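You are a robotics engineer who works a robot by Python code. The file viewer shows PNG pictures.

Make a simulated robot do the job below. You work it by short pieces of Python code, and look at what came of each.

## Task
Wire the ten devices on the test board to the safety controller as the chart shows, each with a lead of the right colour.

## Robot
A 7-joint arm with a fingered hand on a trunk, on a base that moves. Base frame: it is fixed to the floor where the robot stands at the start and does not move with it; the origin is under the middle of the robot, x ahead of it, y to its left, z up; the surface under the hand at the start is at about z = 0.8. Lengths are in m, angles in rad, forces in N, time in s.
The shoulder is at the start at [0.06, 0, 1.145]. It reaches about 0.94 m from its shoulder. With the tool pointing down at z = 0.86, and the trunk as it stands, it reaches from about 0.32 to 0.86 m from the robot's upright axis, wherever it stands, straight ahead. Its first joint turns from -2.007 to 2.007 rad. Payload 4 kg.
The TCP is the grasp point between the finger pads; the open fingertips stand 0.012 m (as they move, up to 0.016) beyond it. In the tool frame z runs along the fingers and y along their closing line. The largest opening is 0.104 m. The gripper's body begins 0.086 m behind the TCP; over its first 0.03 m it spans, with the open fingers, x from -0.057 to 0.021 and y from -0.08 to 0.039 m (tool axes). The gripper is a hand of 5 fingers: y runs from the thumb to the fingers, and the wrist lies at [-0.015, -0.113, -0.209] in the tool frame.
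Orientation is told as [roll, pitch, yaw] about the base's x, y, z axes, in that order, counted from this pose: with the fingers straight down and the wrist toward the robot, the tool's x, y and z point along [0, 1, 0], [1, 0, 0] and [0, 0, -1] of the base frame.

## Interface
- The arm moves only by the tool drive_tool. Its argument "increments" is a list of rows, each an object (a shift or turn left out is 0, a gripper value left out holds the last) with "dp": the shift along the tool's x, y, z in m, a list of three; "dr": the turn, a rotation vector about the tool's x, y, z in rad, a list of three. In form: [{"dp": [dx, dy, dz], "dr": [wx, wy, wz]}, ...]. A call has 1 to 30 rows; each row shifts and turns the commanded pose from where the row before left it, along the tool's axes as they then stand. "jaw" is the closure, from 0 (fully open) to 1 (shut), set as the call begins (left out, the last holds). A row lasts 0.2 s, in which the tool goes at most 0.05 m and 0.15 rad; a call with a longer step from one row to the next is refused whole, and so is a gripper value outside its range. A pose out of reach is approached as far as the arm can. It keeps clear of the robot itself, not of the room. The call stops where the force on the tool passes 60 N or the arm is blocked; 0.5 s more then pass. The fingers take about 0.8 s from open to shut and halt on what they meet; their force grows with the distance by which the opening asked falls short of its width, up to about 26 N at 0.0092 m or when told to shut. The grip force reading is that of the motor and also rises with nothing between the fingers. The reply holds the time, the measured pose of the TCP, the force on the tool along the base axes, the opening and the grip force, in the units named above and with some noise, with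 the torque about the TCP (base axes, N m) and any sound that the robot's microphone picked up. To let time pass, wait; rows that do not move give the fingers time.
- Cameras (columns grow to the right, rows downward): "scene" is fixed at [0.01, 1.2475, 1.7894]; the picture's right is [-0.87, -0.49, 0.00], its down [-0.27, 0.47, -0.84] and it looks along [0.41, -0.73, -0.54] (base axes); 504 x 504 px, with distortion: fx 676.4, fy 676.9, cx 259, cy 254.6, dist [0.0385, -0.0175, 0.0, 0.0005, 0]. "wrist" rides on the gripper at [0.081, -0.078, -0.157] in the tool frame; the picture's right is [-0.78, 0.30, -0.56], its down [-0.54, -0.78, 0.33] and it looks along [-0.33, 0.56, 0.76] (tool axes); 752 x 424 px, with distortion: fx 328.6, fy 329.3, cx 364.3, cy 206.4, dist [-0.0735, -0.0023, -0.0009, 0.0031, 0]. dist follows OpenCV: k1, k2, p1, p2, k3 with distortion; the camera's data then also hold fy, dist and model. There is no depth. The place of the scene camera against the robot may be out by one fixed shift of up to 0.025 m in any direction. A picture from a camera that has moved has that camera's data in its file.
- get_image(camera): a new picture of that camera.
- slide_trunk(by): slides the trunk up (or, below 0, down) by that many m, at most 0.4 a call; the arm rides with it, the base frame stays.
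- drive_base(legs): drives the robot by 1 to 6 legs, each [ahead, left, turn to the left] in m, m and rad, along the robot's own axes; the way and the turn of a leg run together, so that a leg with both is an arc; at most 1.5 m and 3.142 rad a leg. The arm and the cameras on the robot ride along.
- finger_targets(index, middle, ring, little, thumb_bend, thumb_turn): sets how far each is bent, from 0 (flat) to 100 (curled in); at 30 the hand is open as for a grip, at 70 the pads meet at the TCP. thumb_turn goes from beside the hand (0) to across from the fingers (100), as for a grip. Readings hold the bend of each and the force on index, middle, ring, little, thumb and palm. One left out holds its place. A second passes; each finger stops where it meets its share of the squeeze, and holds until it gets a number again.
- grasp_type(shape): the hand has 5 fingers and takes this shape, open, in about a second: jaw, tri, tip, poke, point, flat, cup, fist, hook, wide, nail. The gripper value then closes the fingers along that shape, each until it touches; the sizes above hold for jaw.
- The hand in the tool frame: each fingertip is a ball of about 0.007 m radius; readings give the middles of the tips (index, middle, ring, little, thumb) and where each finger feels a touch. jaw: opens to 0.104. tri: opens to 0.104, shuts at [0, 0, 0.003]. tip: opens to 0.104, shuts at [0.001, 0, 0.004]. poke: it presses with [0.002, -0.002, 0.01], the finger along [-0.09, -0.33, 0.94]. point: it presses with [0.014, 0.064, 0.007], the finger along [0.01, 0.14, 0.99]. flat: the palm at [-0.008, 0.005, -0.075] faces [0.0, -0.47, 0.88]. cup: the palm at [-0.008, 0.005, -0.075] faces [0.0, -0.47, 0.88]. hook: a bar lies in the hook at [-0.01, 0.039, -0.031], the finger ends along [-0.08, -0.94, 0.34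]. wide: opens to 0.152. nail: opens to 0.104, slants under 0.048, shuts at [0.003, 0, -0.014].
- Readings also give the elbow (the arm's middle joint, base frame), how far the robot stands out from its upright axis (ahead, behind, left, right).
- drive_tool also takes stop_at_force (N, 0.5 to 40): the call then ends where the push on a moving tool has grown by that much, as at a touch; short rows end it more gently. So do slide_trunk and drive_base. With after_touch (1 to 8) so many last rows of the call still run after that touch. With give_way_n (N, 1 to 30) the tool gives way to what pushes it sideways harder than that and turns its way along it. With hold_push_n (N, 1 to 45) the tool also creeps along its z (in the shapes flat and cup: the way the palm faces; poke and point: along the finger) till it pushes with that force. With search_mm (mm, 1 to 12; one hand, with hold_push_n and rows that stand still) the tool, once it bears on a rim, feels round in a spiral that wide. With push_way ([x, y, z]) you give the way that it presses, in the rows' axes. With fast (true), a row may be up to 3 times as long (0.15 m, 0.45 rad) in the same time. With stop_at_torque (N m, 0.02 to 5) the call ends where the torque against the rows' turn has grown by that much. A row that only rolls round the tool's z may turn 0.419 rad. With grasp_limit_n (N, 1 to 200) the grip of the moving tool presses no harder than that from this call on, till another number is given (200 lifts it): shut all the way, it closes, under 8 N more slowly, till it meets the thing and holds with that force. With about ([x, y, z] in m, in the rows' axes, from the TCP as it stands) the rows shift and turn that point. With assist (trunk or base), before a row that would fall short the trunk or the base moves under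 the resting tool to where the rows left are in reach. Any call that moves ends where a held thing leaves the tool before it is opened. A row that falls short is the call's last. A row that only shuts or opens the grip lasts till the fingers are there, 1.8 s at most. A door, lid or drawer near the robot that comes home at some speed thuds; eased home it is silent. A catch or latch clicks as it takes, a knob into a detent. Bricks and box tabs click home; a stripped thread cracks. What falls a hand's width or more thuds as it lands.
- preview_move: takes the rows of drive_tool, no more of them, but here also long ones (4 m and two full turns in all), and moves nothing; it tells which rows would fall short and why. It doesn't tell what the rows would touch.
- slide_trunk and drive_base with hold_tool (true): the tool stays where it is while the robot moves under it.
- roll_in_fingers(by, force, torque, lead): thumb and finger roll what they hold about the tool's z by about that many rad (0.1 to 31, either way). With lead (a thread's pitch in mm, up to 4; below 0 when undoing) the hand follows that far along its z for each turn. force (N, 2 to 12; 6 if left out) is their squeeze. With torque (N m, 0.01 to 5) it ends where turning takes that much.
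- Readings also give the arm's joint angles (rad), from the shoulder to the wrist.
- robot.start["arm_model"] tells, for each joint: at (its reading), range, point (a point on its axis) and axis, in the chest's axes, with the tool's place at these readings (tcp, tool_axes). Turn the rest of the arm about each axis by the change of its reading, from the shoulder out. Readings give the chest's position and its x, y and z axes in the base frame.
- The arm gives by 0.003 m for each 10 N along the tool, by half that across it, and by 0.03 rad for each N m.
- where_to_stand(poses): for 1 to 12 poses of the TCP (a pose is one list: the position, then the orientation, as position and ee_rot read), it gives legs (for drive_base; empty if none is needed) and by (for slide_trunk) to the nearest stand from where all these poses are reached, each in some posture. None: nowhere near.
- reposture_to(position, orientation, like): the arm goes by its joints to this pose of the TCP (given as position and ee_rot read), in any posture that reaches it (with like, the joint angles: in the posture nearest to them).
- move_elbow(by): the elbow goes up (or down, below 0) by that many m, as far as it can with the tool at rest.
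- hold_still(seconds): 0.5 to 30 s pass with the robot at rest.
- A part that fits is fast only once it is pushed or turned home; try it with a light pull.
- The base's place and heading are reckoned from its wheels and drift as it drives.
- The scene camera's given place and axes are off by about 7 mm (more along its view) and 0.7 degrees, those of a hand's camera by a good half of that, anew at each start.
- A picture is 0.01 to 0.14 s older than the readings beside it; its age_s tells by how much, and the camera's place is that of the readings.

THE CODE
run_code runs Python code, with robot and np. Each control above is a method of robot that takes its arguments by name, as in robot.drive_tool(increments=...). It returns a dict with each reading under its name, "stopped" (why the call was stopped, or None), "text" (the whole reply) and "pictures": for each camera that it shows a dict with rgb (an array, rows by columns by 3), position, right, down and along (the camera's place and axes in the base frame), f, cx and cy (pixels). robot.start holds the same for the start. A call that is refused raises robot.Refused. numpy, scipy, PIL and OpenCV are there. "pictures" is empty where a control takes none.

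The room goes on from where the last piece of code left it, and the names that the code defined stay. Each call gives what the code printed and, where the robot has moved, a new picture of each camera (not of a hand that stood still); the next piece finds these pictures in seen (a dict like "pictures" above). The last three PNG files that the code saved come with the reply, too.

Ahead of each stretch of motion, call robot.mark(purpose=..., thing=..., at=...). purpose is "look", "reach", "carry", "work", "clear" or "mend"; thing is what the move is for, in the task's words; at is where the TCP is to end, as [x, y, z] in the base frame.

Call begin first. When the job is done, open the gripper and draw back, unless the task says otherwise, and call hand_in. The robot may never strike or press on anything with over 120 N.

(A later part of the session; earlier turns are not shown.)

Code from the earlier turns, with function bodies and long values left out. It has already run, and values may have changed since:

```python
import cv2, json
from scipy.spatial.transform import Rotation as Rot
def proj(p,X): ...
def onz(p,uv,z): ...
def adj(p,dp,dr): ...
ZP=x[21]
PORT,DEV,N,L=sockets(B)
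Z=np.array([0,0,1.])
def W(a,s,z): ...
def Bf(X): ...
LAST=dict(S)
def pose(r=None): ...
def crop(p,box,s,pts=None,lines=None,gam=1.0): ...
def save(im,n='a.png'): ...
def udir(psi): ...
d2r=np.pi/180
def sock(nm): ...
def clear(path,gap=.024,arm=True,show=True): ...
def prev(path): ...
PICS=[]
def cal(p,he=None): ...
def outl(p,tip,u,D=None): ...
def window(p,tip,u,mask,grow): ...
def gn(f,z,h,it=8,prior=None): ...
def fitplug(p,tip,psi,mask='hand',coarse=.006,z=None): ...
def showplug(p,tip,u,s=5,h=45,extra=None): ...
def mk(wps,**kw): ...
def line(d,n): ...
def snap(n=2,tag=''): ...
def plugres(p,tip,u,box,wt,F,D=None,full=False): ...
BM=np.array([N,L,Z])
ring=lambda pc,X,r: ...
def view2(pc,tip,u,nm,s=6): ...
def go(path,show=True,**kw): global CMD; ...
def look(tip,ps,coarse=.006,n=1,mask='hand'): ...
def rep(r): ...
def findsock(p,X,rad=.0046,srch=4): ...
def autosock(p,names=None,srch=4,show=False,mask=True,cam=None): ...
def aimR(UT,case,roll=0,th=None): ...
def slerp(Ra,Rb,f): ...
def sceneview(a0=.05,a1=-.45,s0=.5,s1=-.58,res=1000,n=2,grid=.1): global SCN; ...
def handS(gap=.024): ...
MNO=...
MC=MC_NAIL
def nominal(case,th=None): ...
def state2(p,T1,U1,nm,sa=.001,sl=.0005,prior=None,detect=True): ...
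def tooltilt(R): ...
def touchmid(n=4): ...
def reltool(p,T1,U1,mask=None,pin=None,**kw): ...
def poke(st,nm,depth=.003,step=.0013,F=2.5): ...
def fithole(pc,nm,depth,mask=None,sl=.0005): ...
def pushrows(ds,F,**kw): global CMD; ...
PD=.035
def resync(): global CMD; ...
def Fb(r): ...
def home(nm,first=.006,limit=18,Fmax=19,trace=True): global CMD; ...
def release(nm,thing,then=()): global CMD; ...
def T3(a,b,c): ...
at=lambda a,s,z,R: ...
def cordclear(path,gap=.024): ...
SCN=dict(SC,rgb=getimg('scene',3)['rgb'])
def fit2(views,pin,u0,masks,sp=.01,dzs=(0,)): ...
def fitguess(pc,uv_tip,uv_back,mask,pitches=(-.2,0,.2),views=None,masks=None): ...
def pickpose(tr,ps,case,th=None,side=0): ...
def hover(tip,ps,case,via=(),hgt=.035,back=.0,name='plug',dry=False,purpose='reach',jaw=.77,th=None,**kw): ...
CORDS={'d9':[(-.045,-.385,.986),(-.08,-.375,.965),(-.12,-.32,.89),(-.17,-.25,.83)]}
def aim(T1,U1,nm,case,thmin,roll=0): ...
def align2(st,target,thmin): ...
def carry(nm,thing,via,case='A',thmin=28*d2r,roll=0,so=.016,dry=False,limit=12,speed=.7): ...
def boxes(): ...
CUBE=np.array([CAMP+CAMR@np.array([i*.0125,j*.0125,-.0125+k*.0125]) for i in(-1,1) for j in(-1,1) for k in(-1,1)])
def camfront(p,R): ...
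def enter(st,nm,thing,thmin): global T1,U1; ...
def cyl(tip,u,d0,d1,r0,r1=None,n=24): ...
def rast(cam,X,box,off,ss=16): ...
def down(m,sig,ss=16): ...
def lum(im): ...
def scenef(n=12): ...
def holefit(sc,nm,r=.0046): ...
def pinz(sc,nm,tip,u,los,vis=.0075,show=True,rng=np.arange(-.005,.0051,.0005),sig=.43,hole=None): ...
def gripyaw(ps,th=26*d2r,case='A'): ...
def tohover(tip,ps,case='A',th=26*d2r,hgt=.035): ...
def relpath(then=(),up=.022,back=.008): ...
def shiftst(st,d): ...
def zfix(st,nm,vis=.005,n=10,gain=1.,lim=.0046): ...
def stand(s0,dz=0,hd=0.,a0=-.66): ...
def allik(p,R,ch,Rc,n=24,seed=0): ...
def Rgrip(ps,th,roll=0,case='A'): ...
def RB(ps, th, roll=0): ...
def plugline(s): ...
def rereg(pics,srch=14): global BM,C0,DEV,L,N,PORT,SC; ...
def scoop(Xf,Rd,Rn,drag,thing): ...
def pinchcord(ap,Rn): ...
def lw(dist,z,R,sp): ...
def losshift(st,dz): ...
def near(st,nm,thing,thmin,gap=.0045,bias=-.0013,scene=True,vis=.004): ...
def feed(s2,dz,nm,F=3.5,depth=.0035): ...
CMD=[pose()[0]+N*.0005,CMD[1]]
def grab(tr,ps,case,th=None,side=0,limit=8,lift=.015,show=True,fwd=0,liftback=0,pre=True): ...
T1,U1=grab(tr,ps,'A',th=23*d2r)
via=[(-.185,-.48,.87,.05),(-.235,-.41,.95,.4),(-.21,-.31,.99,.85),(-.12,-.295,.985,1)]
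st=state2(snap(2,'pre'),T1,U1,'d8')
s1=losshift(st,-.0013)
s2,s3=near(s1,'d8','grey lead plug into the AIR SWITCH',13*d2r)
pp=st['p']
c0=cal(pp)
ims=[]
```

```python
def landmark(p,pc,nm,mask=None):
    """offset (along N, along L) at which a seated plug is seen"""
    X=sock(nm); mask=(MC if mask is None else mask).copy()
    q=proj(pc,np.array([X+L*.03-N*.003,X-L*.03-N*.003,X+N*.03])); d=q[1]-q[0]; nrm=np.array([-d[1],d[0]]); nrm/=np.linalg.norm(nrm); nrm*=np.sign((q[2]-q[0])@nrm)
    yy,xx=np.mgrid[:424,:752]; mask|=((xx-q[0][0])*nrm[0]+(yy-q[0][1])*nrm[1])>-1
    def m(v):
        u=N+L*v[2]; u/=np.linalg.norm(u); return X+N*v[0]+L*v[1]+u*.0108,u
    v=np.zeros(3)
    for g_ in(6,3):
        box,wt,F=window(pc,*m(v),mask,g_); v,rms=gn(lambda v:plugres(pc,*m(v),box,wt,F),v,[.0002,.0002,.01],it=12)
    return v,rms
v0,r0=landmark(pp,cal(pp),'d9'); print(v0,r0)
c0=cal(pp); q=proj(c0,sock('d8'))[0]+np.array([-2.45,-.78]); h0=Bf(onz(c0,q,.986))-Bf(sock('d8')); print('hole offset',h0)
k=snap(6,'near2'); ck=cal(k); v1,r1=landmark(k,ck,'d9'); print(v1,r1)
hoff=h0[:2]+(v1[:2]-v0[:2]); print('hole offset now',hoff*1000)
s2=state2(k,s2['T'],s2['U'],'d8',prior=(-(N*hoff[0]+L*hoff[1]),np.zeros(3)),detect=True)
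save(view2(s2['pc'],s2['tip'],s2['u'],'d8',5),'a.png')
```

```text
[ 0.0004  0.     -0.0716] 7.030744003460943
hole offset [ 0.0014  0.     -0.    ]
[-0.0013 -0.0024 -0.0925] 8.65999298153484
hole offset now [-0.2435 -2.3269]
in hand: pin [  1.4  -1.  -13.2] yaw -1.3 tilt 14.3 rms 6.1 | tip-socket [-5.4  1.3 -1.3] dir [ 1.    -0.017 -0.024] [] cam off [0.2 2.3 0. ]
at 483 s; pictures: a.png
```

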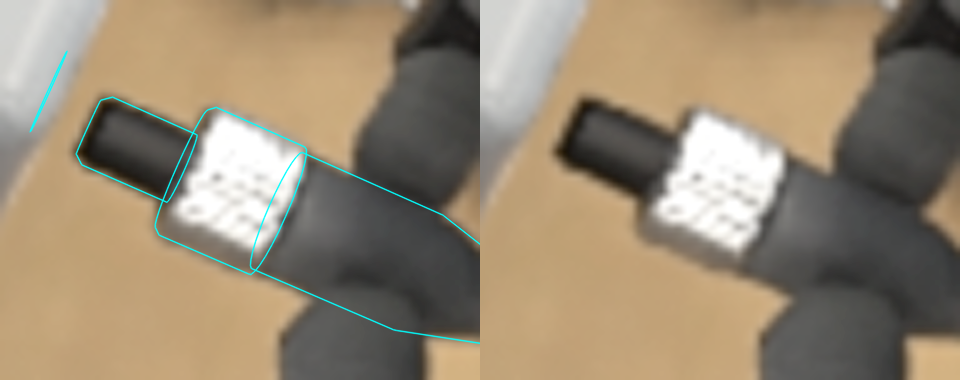

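```python
s2b=dict(s2,tip=s2['tip']-L*.0004)
r,v=feed(s2b,+.0004,'d8',depth=.004)
v1,r1=landmark(PICS[-1],adj(cal(PICS[-1]),*s2['off']),'d9'); print(v1,r1)
```

```text
tip-socket [-5.3  1.1 -0.9]
t 485.5 B [ -33.1 -303.2  970.8] F [-2.2 -1.1 -0.5] gap 0.0091 ff [8.4, 0.0, 0.0, 0.0, 8.2]  touch [(0, [3.7, 6.1, -12.5]), (4, [2.8, -8.3, -14.7])] STOP stopped in row 7: the force on the tool changed by as much as was aske
   off by [-3.1 -1.4 -0.9] mm 0.001 rad q [-0.239, 0.895, -0.665, 1.489, -0.251, 0.761, 1.936]
rigid [-0.4 -0.5 -2.5]
depth -1.0  side 0.9  yaw 2.4 pitch 4.8 rms 8.9
[-0.0019  0.0013 -0.1244] 10.10992068857359
at 486 s; pictures: scene, wrist, a.png
```

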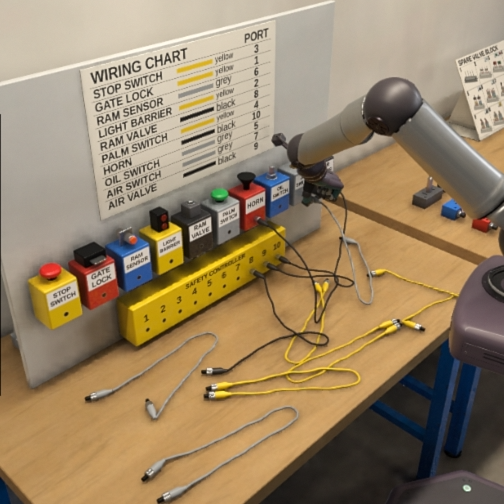

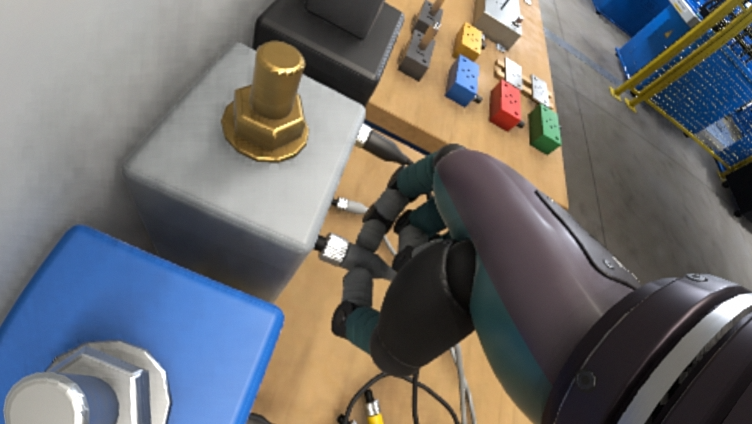

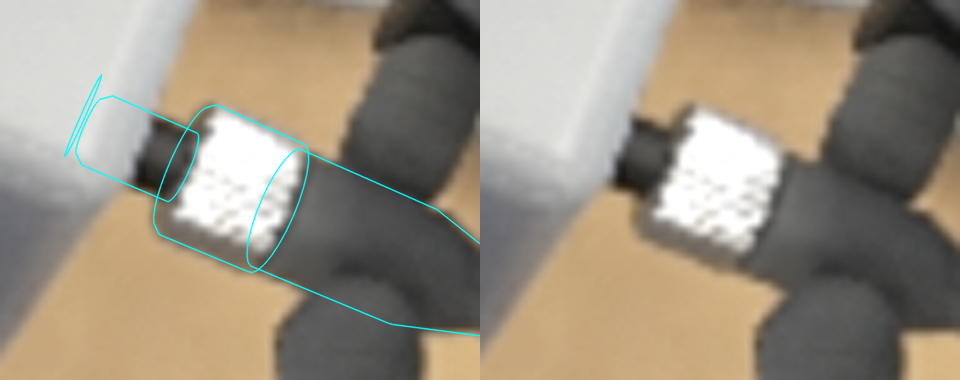

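```python
def leanback(dth,push=.0006,up=0.,n=5):
    P=CMD[0]+CMD[1]@np.array([.003,-.001,-.0135]); R0c=CMD[1]; ax=R0c[:,1]; path=[tuple(CMD)]
    for k in range(1,n+1):
        R=Rot.from_rotvec(ax*dth*k/n).as_matrix()@R0c; path.append((P+N*push*min(1,k/2)+Z*up*k/n-R@np.array([.003,-.001,-.0135]),R))
    print('lean',tooltilt(R0c)/d2r,'->',tooltilt(R)/d2r); return go(path)
r=leanback(14*d2r,up=.002)
k=snap(4,'leaned'); 
ck=cal(k); f=findsock(ck,sock('d7'),srch=5); print(None if f is None else (f[0]-proj(ck,sock('d7'))[0],f[3:]))
T_,U_=nominal('A',25*d2r); s2=state2(k,T_-U_*.001,U_,'d8',sa=.002); s3=zfix(s2,'d8',vis=.005)
save(np.concatenate([view2(s2['pc'],s2['tip'],s2['u'],'d8',5),zfix.im],0),'a.png')
```

```text
lean 12.976518338851488 -> 26.963291712924622
t 487.1 B [ -28.2 -302.8  973.3] F [-0.4  0.8 -0.5] gap 0.008 ff [6.2, 0.0, 0.0, 0.0, 6.6]  touch [(0, [3.2, 5.2, -13.4]), (4, [2.0, -8.2, -13.1])] 
None
in hand: pin [  0.8  -1.5 -13.9] yaw -5.1 tilt 24.2 rms 9.8 | tip-socket [0.8 1.  2.9] dir [0.997 0.047 0.054] [] cam off [0. 0. 0.]
scene: shift -3.6 tip-socket [ 1.5 -0.6 -0.7] rms [4.9 4.6 4.6 5.3]
at 487 s; pictures: scene, wrist, a.png
```

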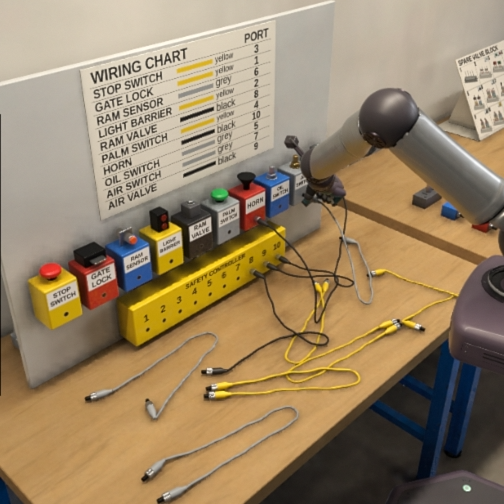

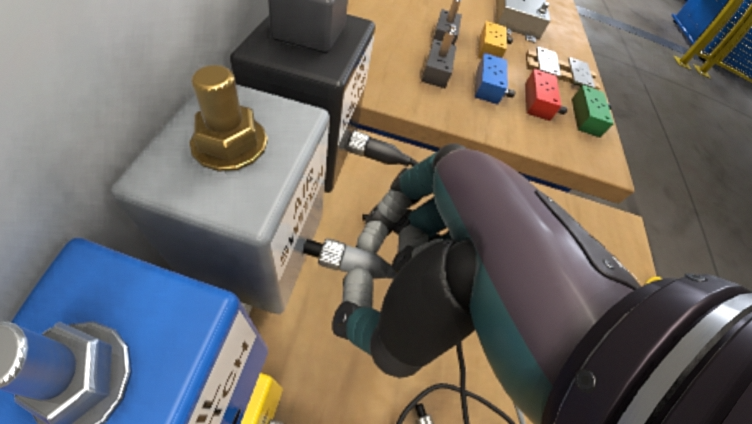

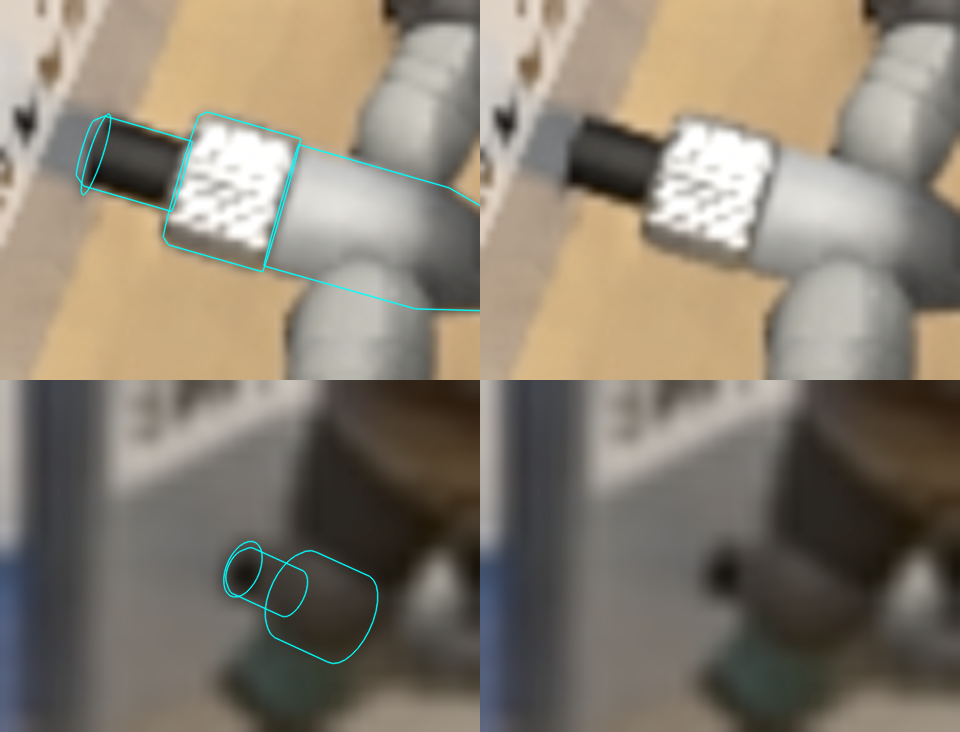

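```python
resync(); r=go(line(N*.003,2),stop_at_force=4.5)
if not r['stopped']:
    ok=home('d8',first=.005); print(ok)
k3=snap(2,'home'); c0=cal(k3); t3,u3,v=fithole(c0,'d8',.009); save(view2(c0,t3,u3,'d8',5),'a.png')
```

```text
t 488.2 B [ -28.3 -303.9  973.7] F [-3.   0.7 -0.8] gap 0.008 ff [9.6, 0.1, 0.0, 0.0, 10.7]  touch [(0, [2.5, 5.7, -12.5]), (4, [4.4, -9.1, -11.6])] 
   off by [-3.1 -1.1  0.4] mm 0.0 rad q [-0.38, 0.918, -0.812, 1.655, -0.271, 0.464, 2.166]
  push t 489.4 B [ -23.7 -302.9  974.1] F [-7.3  1.4 -1.8] ff [15.7, 0.1] 16.1 x 0.0034 0.0021  
  push t 490.4 B [ -21.3 -303.2  972.8] F [-12.4   0.2  -0.7] ff [17.2, 0.0] 16.3 x 0.0034 0.0016  
  push t 491.8 B [ -16.9 -302.5  974.8] F [-13.7   1.3  -0.9] ff [17.2, 0.0] 17.6 x 0.0034 0.0016  SNAP
True
depth 4.2  side -0.0  yaw 14.6 pitch 28.3 rms 9.0
at 492 s; pictures: scene, wrist, a.png
```

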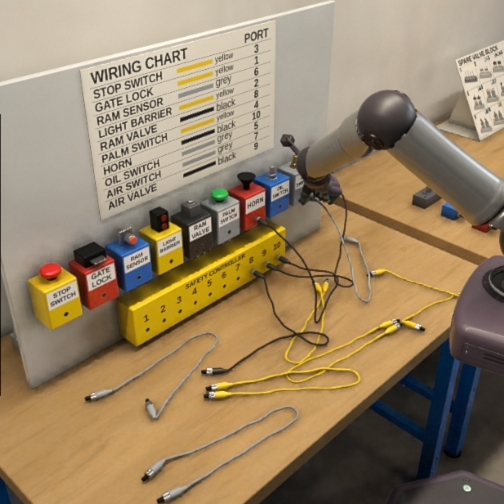

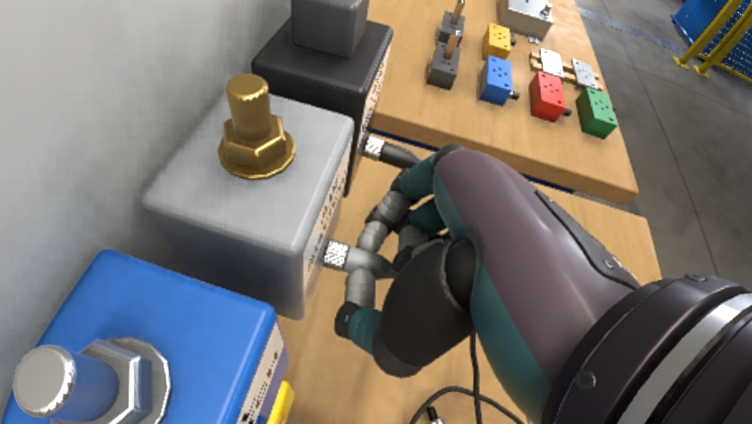

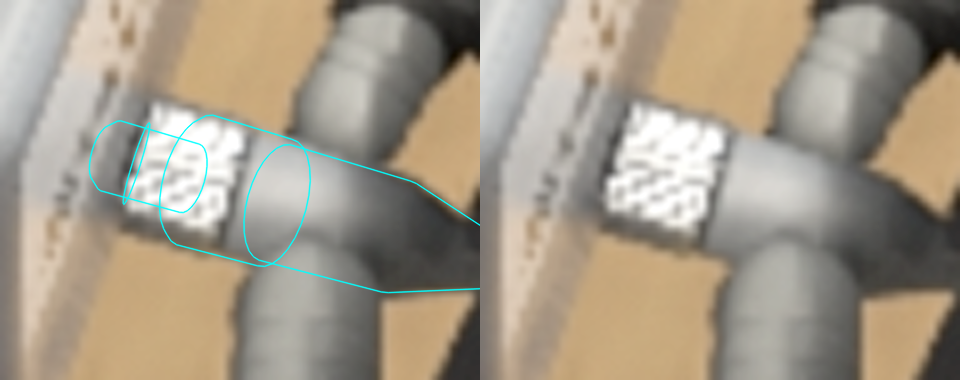

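```python
save(sceneview(a0=.1,a1=-.45,s0=.3,s1=-.62,res=1400,n=6,grid=.05),'a.png')
save(crop(SCN['rgb'],(250,180,430,350),6,gam=.85),'b.png')
```

```text
at 492 s; pictures: a.png, b.png
```

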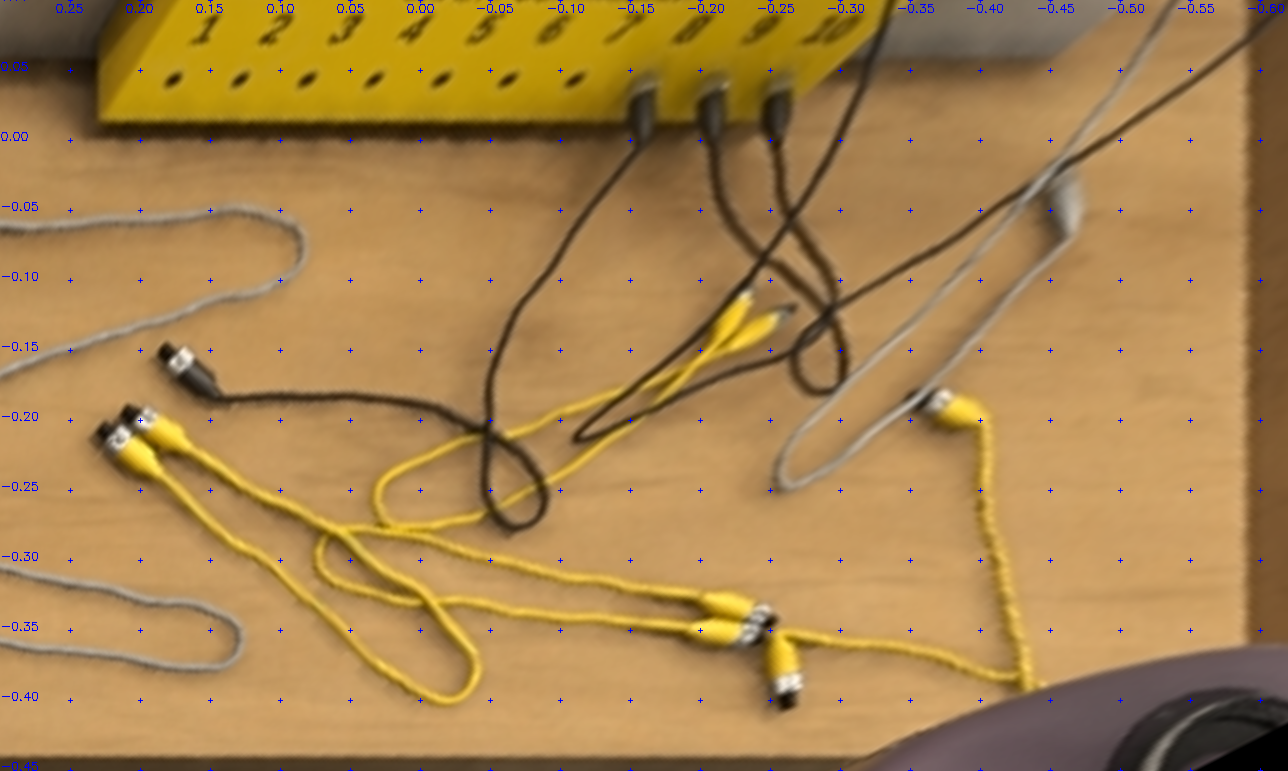

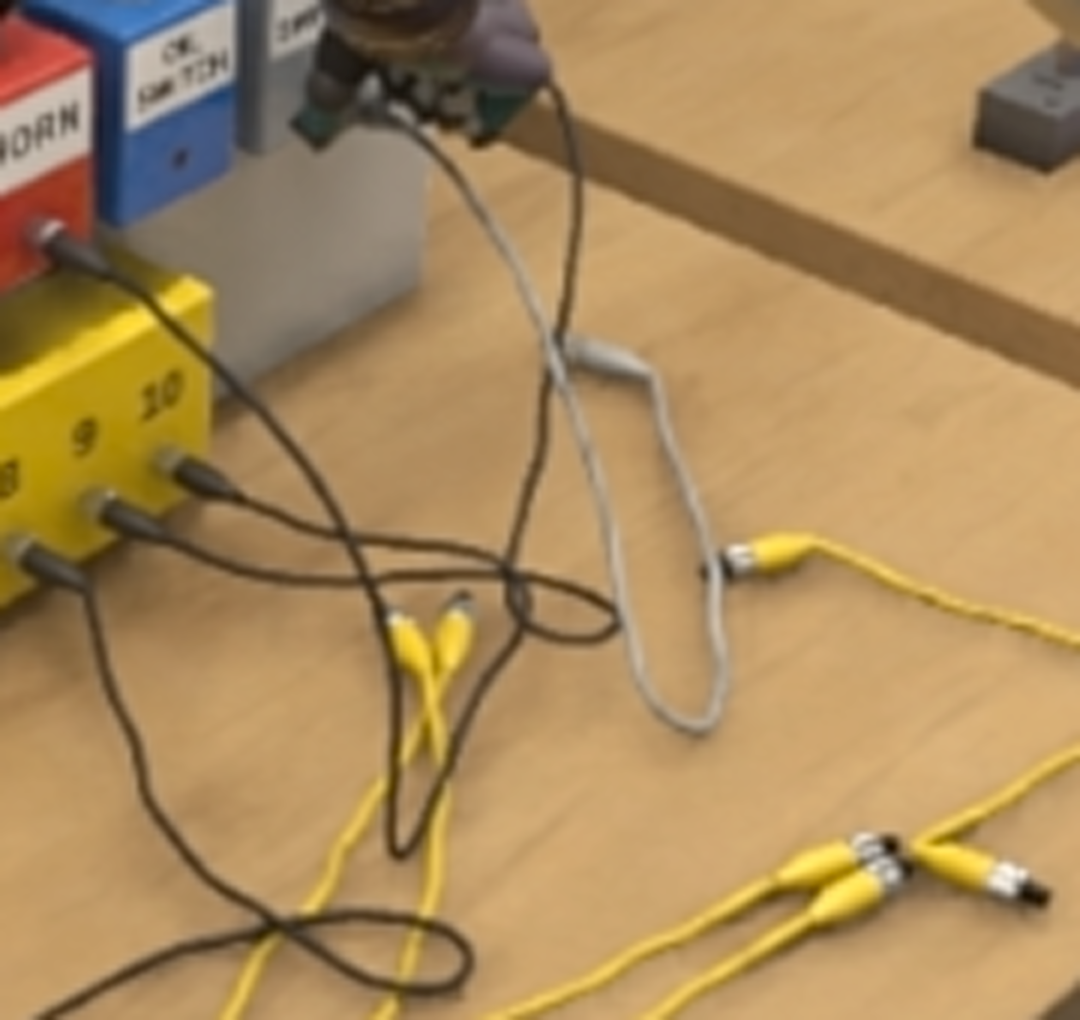

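```python
t_,ps_,rms=fitplug(SCN,W(-.018,-.455,ZP),10*d2r,mask=None,coarse=.006); print(Bf(t_),ps_/d2r,rms)
pn_=[p_ for p_ in PICS if p_['tag']=='near2'][-1]; t2_,ps2_,rms=fitplug(cal(pn_),t_,ps_,mask=MC,coarse=.006); print(Bf(t2_),ps2_/d2r,rms)
save(np.concatenate([showplug(SCN,t_,udir(ps_),10,20),showplug(cal(pn_),t2_,udir(ps2_),5,40)],1),'a.png')
print(CUBE)
for psd in(10,15,20,25,30):
    pg,Rg=pickpose(t2_+udir(psd*d2r)*PD-udir(ps2_)*PD,psd*d2r,'A',27*d2r); Cb=np.array([Bf(pg+Rg@c_) for c_ in CUBE]); print(psd,Cb.min(0).round(3),Cb.max(0).round(3),clear([(pg,Rg)],show=False)); cordclear([(pg,Rg)])
```

```text
[-0.0195 -0.4518  0.8076] 6.385660601629257 7.280526734990326
[-0.0209 -0.443   0.8076] 11.87608931377703 4.9638715534187385
[[ 0.1057 -0.0859 -0.1732]
 [ 0.0974 -0.072  -0.1542]
 [ 0.0924 -0.1053 -0.1649]
 [ 0.084  -0.0914 -0.1459]
 [ 0.0863 -0.0785 -0.1871]
 [ 0.078  -0.0646 -0.1681]
 [ 0.073  -0.0979 -0.1788]
 [ 0.0646 -0.084  -0.1598]]
10 [-0.084 -0.388  0.962] [-0.047 -0.346  1.   ] {'table': (-0.001, 0, 7), 'd9': (0.002, 0, 50)}
   cords {'d9': (-0.011, 0, 50)}
15 [-0.092 -0.39   0.962] [-0.054 -0.347  1.   ] {'table': (-0.001, 0, 7), 'd9': (0.008, 0, 50)}
   cords {'d9': (-0.008, 0, 50)}
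20 [-0.1   -0.391  0.962] [-0.06  -0.348  1.   ] {'table': (-0.001, 0, 7), 'd9': (0.014, 0, 50)}
   cords {'d9': (-0.003, 0, 50)}
25 [-0.107 -0.394  0.962] [-0.067 -0.351  1.   ] {'table': (-0.001, 0, 7), 'd9': (0.02, 0, 50)}
   cords {'d9': (0.002, 0, 50)}
30 [-0.114 -0.397  0.962] [-0.073 -0.354  1.   ] {'table': (-0.001, 0, 7), 'd9': (0.026, 0, 50)}
   cords {'d9': (0.007, 0, 50)}
at 492 s; pictures: a.png
```

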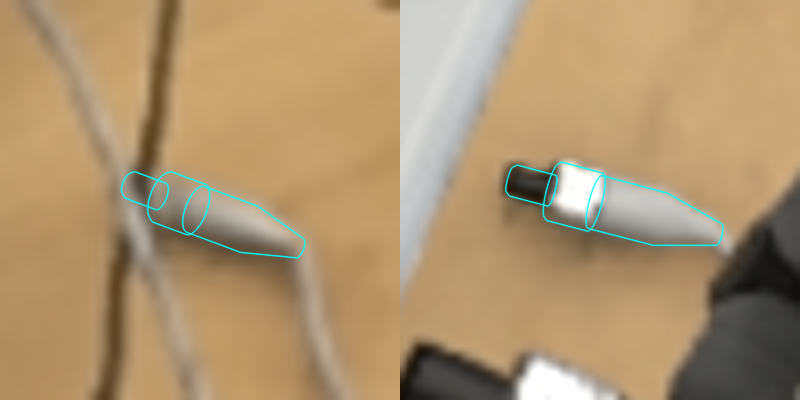

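```python
CORDS['d8']=[(-.045,-.299,.986),(-.085,-.295,.955),(-.17,-.275,.875),(-.255,-.25,.81)]
r=release('d8','grey lead plug in the AIR SWITCH',then=[(W(-.09,-.32,1.012),CMD[1],.7)])
kk=snap(1,'after release'); save(crop(kk,(200,80,440,300),3,gam=.8),'b.png')
via=[(W(-.17,-.37,1.005),gripyaw(8*d2r,27*d2r),1.),(W(-.22,-.46,.92),gripyaw(14*d2r,28*d2r),1.),(W(-.14,-.475,.85),gripyaw(14*d2r,29*d2r),.8)]
tipg=t_; psg=ps_
hover(tipg,14*d2r,'A',via=via,name='other plug of the grey lead in the AIR SWITCH',th=29*d2r,jaw=.77)
p,pc,tip,ps,tr=look(tipg,psg,coarse=.006,mask=MNO)
save(showplug(pc,tip,udir(ps),6,60),'a.png'); print(LAST['joint angles'])
```

```text
unloaded F [-3.2  2.  -1.8]
t 495.5 B [ -89.2 -319.9 1012.4] F [ 0.1  0.  -0.7] gap 0.0248 ff [0.0, 0.1, 0.0, 0.1, 0.0]  
rows 15 near(d,row,sphere/52): {'d9': (0.016, 15, 50)} ik 0.0 q [ 0.21  1.14 -0.53  1.68  0.06 -0.27  1.41]
   cords {'d9': (0.018, 15, 50)}
t 499.8 B [ -50.7 -460.7  827.9] F [-1.1 -1.1  0.5] gap 0.0248 ff [0.1, 0.1, 0.0, 0.1, 0.0]  
plug [-0.0178 -0.4497  0.8076] 11.7 5.2
[0.063, 1.244, -0.745, 1.681, -0.403, -0.298, 2.042]
at 500 s; pictures: scene, wrist, b.png, a.png
```

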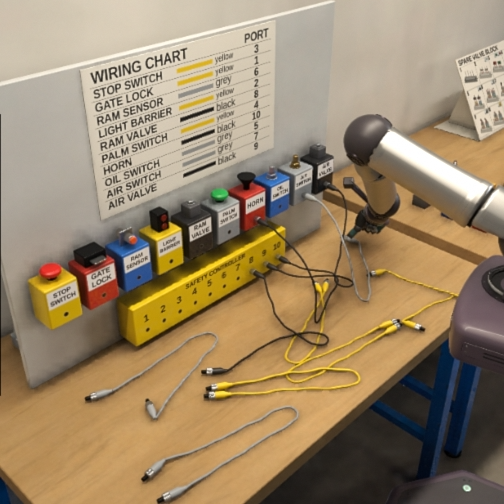

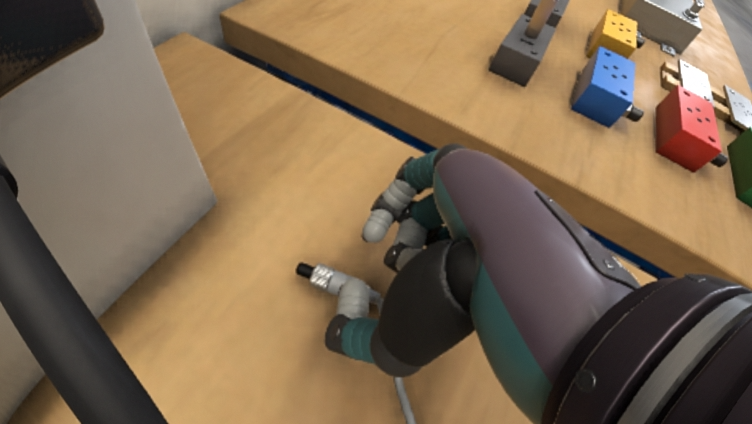

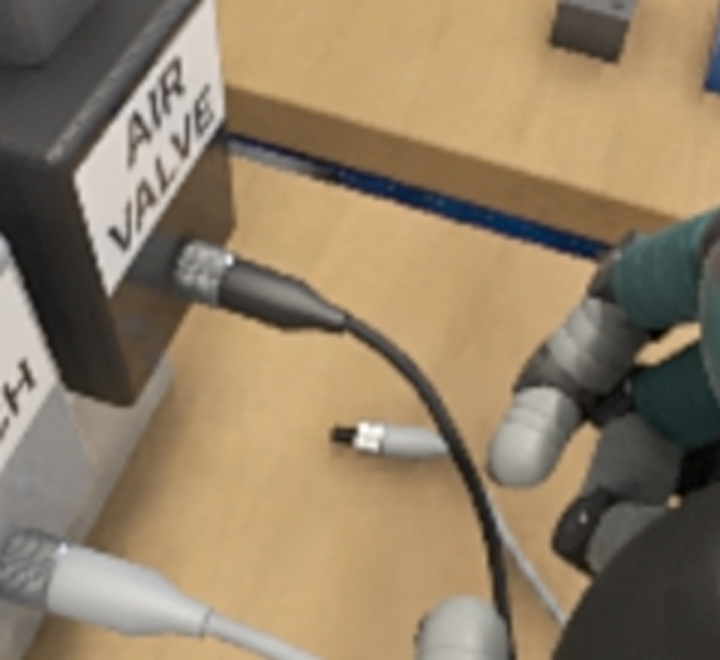

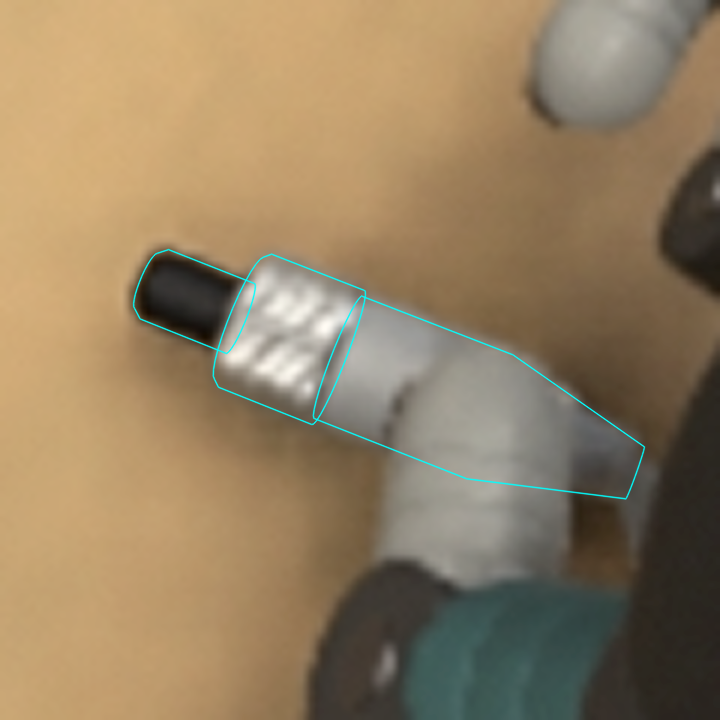

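```python
psh=16.5*d2r; trh=tr-udir(ps)*.036+udir(psh)*PD
pg,Rg=pickpose(trh,psh,'A',29*d2r); Cb=np.array([Bf(pg+Rg@c_) for c_ in CUBE]); print(Cb.min(0).round(3),Cb.max(0).round(3))
T1,U1=grab(trh,psh,'A',th=29*d2r,liftback=.012,limit=10)
```

```text
[-0.098 -0.399  0.962] [-0.059 -0.356  0.999]
t 502.6 B [ -49.4 -455.8  794.5] F [ 0.3 -1.6  2.4] gap 0.0248 ff [0.8, 0.5, 0.1, 0.0, 0.7]  touch [(0, [-1.9, 20.1, -7.3]), (1, [-11.4, -0.3, -24.0]), (4, [-1.8, -21.3, -6.1])] 
   before [-1.1 -1.6  4.8] ball heights [808.5 808.8] err [-0.7  1.   0.3]
t 503.5 B [ -49.4 -455.6  794.5] F [ 0.2 -0.7  2.2] gap 0.0118 ff [2.8, 0.2, 0.0, 0.0, 1.4]  touch [(0, [0.4, 11.6, -10.0]), (4, [0.7, -11.0, -13.1])] 
      tips [  3.7  12.4 -12.8   3.9 -15.4 -15.2]
t 504.7 B [ -61.3 -457.3  808. ] F [ 0.6 -0.2  0.3] gap 0.01 ff [4.2, 0.1, 0.0, 0.0, 4.3]  touch [(0, [2.9, 6.4, -12.7]), (4, [2.7, -7.7, -15.8])] 
      tips [  3.1  11.5 -12.4   2.9 -14.5 -15.7]
in hand: pin [  1.8   0.8 -10.7] yaw -2.5 tilt 22.9 rms 6.4
at 505 s; pictures: scene, wrist, g.png
```

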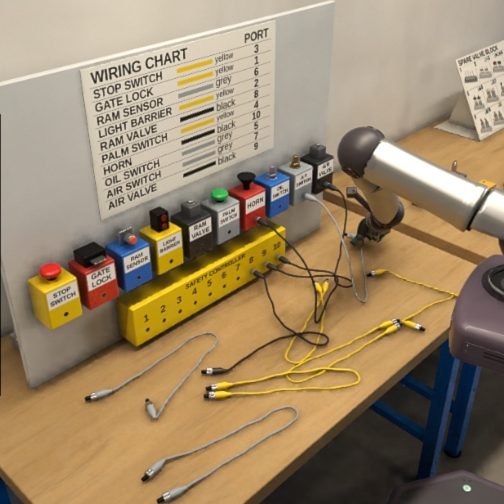

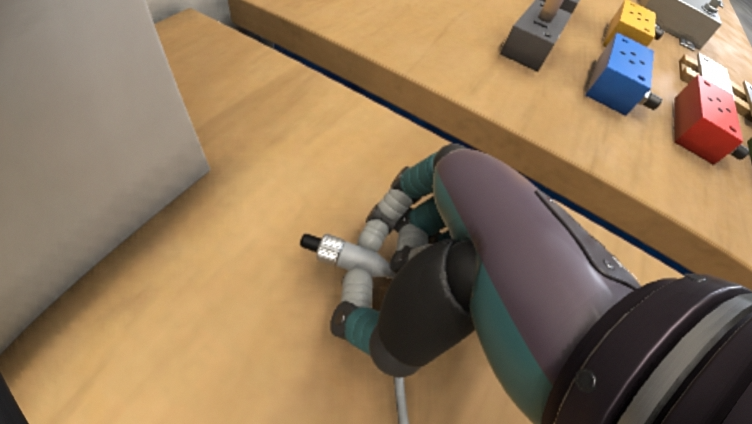

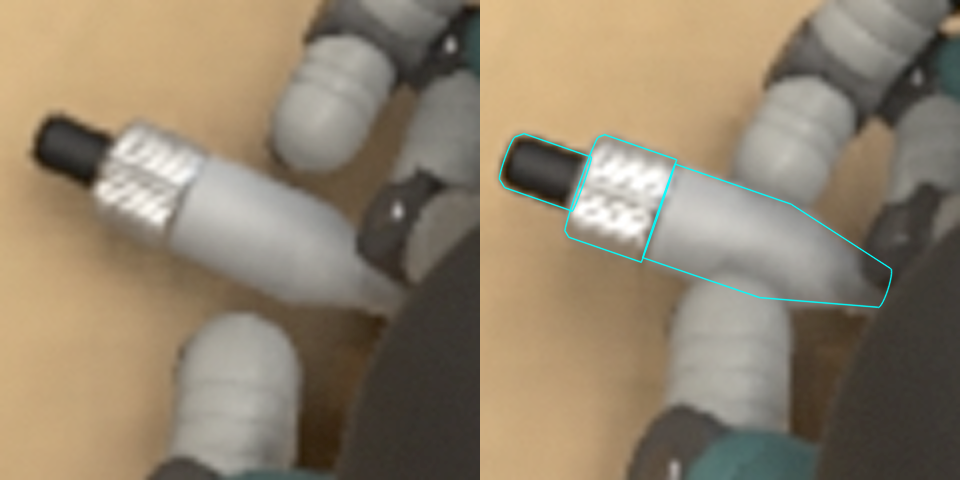

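```python
def carry(nm,thing,via,case='A',thmin=28*d2r,roll=0,so=.016,dry=False,limit=15,speed=.7,last=(.02,0,.008)):
    pi_,Ri=aim(T1,U1,nm,case,thmin,roll)
    wp=[(W(*v[:3]),(slerp(CMD[1],Ri,v[3]) if np.isscalar(v[3]) else v[3]),speed) for v in via]+[(pi_-N*(so+last[0])+L*last[1]+Z*last[2],Ri,.55),(pi_-N*so,Ri,.3)]
    path=mk(wp); clear(path+[(pi_+N*.0108,Ri)],.012); cordclear(path+[(pi_+N*.0108,Ri)],.012)
    if dry: prev(path[:1]+path[2::2][:30]); return path
    robot.mark(purpose='carry',thing=thing,at=[float(v) for v in pi_+N*.0108]); r=go(path,grasp_limit_n=limit,jaw=1); rep(r); resync(); return r
def arrive(nm,vis=.005):
    st=state2(snap(3,'pre'),T1,U1,nm); s1=zfix(st,nm,vis=vis); save(np.concatenate([view2(st['pc'],st['tip'],st['u'],nm,5),zfix.im],0),'a.png'); return st,s1
T1,U1=nominal('A',25*d2r)
via=[(-.15,-.47,.845,0),(-.25,-.41,.92,0),(-.285,-.25,.955,.3),(-.27,-.07,.95,.7),(-.17,-.02,.91,1),(-.09,-.045,.865,1)]
path=carry('p7','',via,thmin=28*d2r,dry=True)
r=carry('p7','grey lead plug to port 7',via,thmin=28*d2r)
st,s1=arrive('p7')
```

```text
rows 36 near(d,row,sphere/52): {'ctrl': (0.017, 36, 0), 'dev': (0.003, 36, 50), 'knobs': (0.027, 36, 50), 'table': (0.013, 0, 7), 'd9': (0.024, 0, 50), 'p8': (0.001, 36, 16)} ik 0.0 q [-0.14  1.2   0.19  1.28  1.92 -1.06 -0.08]
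   cords {'d9': (0.014, 0, 50), 'd6': (0.005, 33, 31)}
preview: every row is in reach
fingertips at the last pose, as now bent (base frame): [[0.657, 0.101, 0.844], [0.631, 0.123, 0.876], [0.615, 0.13, 0.875], [0.603, 0.133, 0.875], [0.663, 0.126, 0.846]]
rows 36 near(d,row,sphere/52): {'ctrl': (0.017, 36, 0), 'dev': (0.003, 36, 50), 'knobs': (0.027, 36, 50), 'table': (0.013, 0, 7), 'd9': (0.024, 0, 50), 'p8': (0.001, 36, 16)} ik 0.0 q [-0.14  1.2   0.19  1.28  1.92 -1.06 -0.08]
   cords {'d9': (0.014, 0, 50), 'd6': (0.005, 33, 31)}
t 513.5 B [-48.  -71.9 831.7] F [-0.3  0.5  0. ] gap 0.0083 ff [6.5, 0.0, 0.1, 0.1, 6.5]  touch [(0, [2.6, 6.0, -12.7]), (4, [2.8, -8.0, -15.6])] 
      tips [  3.1  11.1 -13.1   2.9 -14.5 -15.7]
in hand: pin [  2.8  -1.1 -13. ] yaw -3.6 tilt 26.2 rms 7.8 | tip-socket [-16.5  -0.1  -0.4] dir [0.997 0.064 0.037] ['p6', 'p7'] cam off [-0.6  0.6  0. ]
scene: shift -0.6 tip-socket [-16.4  -0.4  -1. ] rms [16.3 16.3 16.3 16.3 16.3]
at 514 s; pictures: scene, wrist, a.png
```

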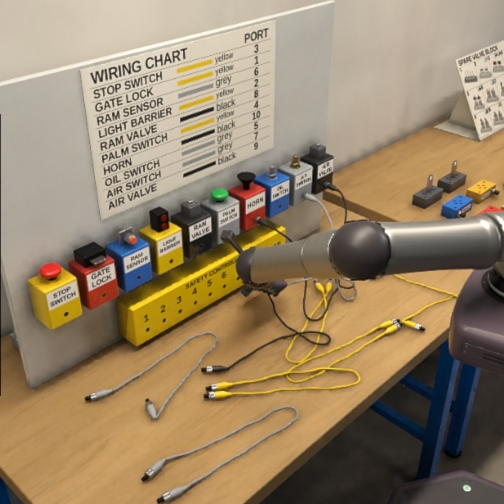

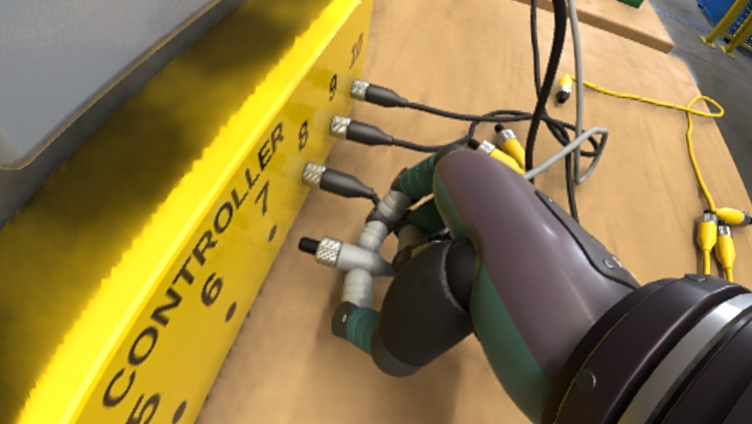

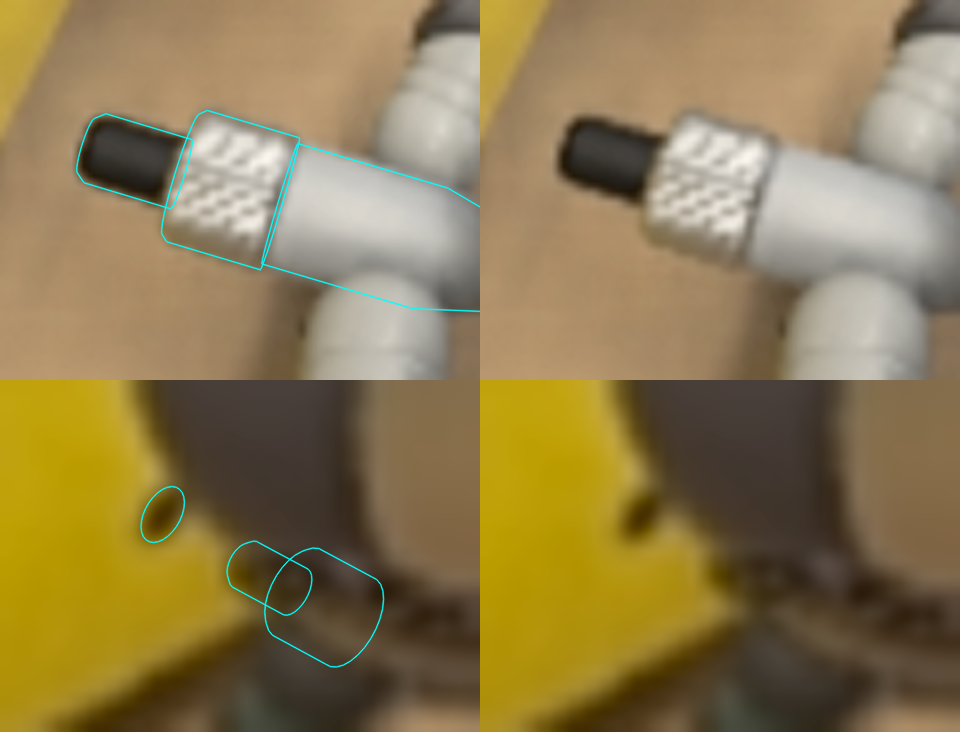

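```python
s2,s3=near(losshift(st,-.001),'p7','grey lead plug into port 7',28*d2r,bias=-.001)
im0=cv2.imread('a.png')[...,::-1]
```

```text
camfront at home -4.1 lean 28.0
in hand: pin [  2.9  -1.4 -13.9] yaw -2.1 tilt 30.1 rms 8.6 | tip-socket [-5.4  0.7 -0.9] dir [ 0.999 -0.011 -0.033] ['p6', 'p7'] cam off [-0.3 -0.9  0.1]
biased [-5.2  0.2 -1.9] [ 0.998 -0.024 -0.062]
scene: shift -1.1 tip-socket [-5.  -0.3 -3. ] rms [12.2 12.1 12.1 12.1 12.2]
at 515 s; pictures: scene, wrist, a.png
```

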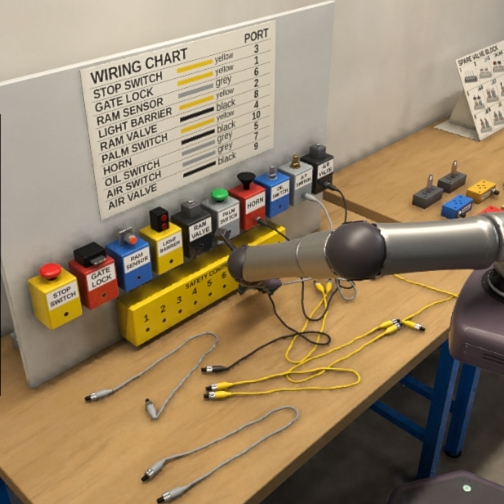

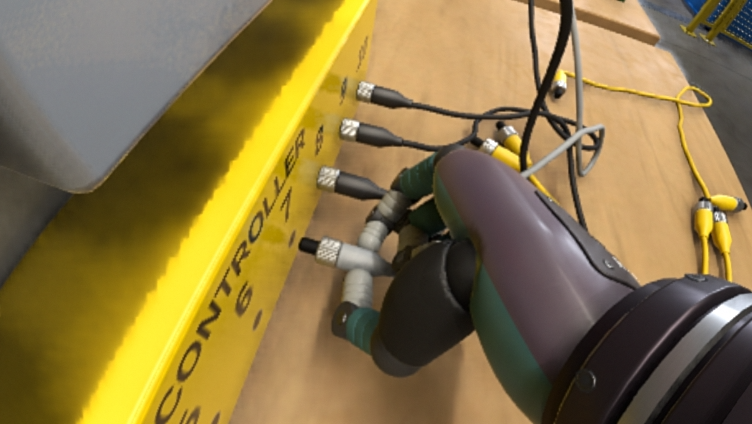

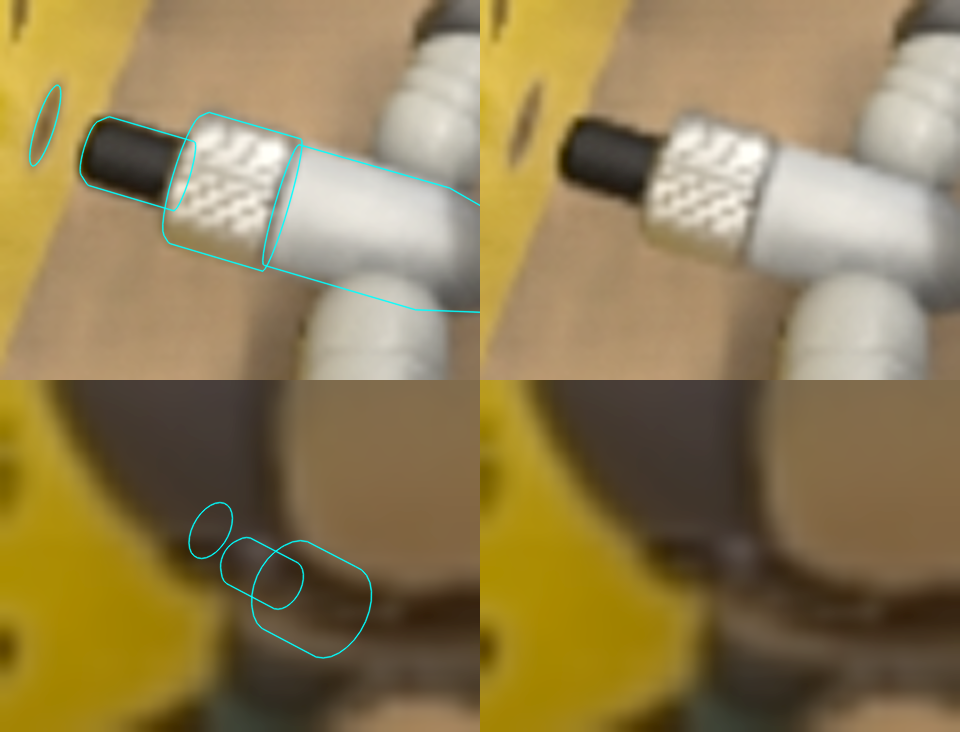

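```python
import inspect
r,v=feed(s2,-.0003,'p7')
```

```text
tip-socket [-5.4  0.5 -1.2]
t 517.5 B [-27.1 -69.  832. ] F [-2.7 -1.  -0.9] gap 0.0082 ff [12.2, 0.0, 0.1, 0.0, 11.6]  touch [(0, [3.2, 6.2, -13.9]), (4, [1.8, -8.5, -14.9])] 
rigid [4.2 0.4 0.6]
depth 4.1  side -0.1  yaw 0.4 pitch 0.3 rms 8.1
at 518 s; pictures: scene, wrist, a.png
```

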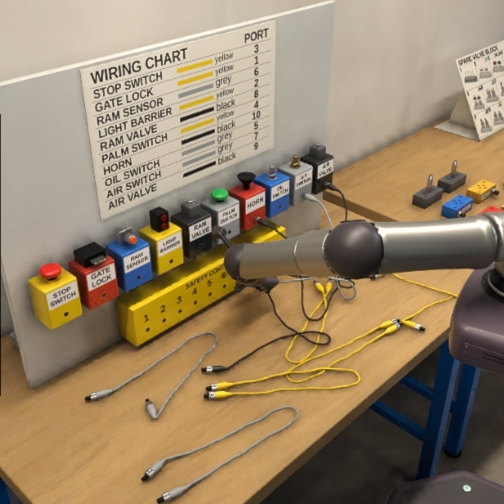

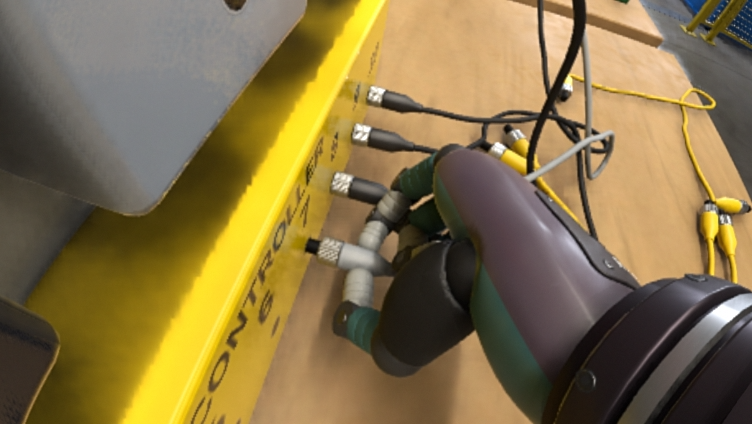

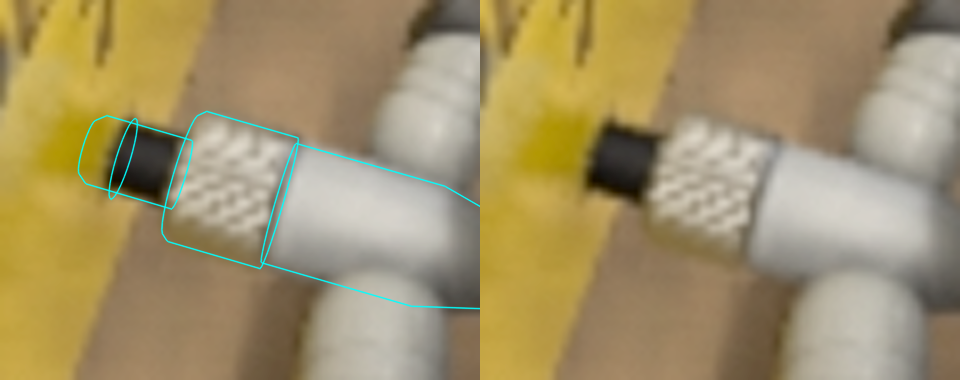

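```python
CMD=[pose()[0]+N*.0005,CMD[1]]
ok=home('p7',first=.006); print(ok)
k3=snap(1,'home'); c0=adj(cal(k3),*s2['off']); t3,u3,v=fithole(c0,'p7',.010); save(view2(c0,t3,u3,'p7',5),'a.png')
print(camfront(*pose()))
```

```text
push t 518.9 B [-22.7 -68.9 832.4] F [-8.5 -0.7  0.7] ff [17.7, 0.1] 17.3 x 0.003 0.002  
  push t 520.0 B [-19.3 -69.7 833.6] F [-9.1  0.3 -1. ] ff [17.4, 0.0] 18.3 x 0.003 0.0009  SNAP
True
depth 11.7  side -0.8  yaw 34.6 pitch 55.5 rms 4.9
-0.0032397367489911226
at 520 s; pictures: scene, wrist, a.png
```

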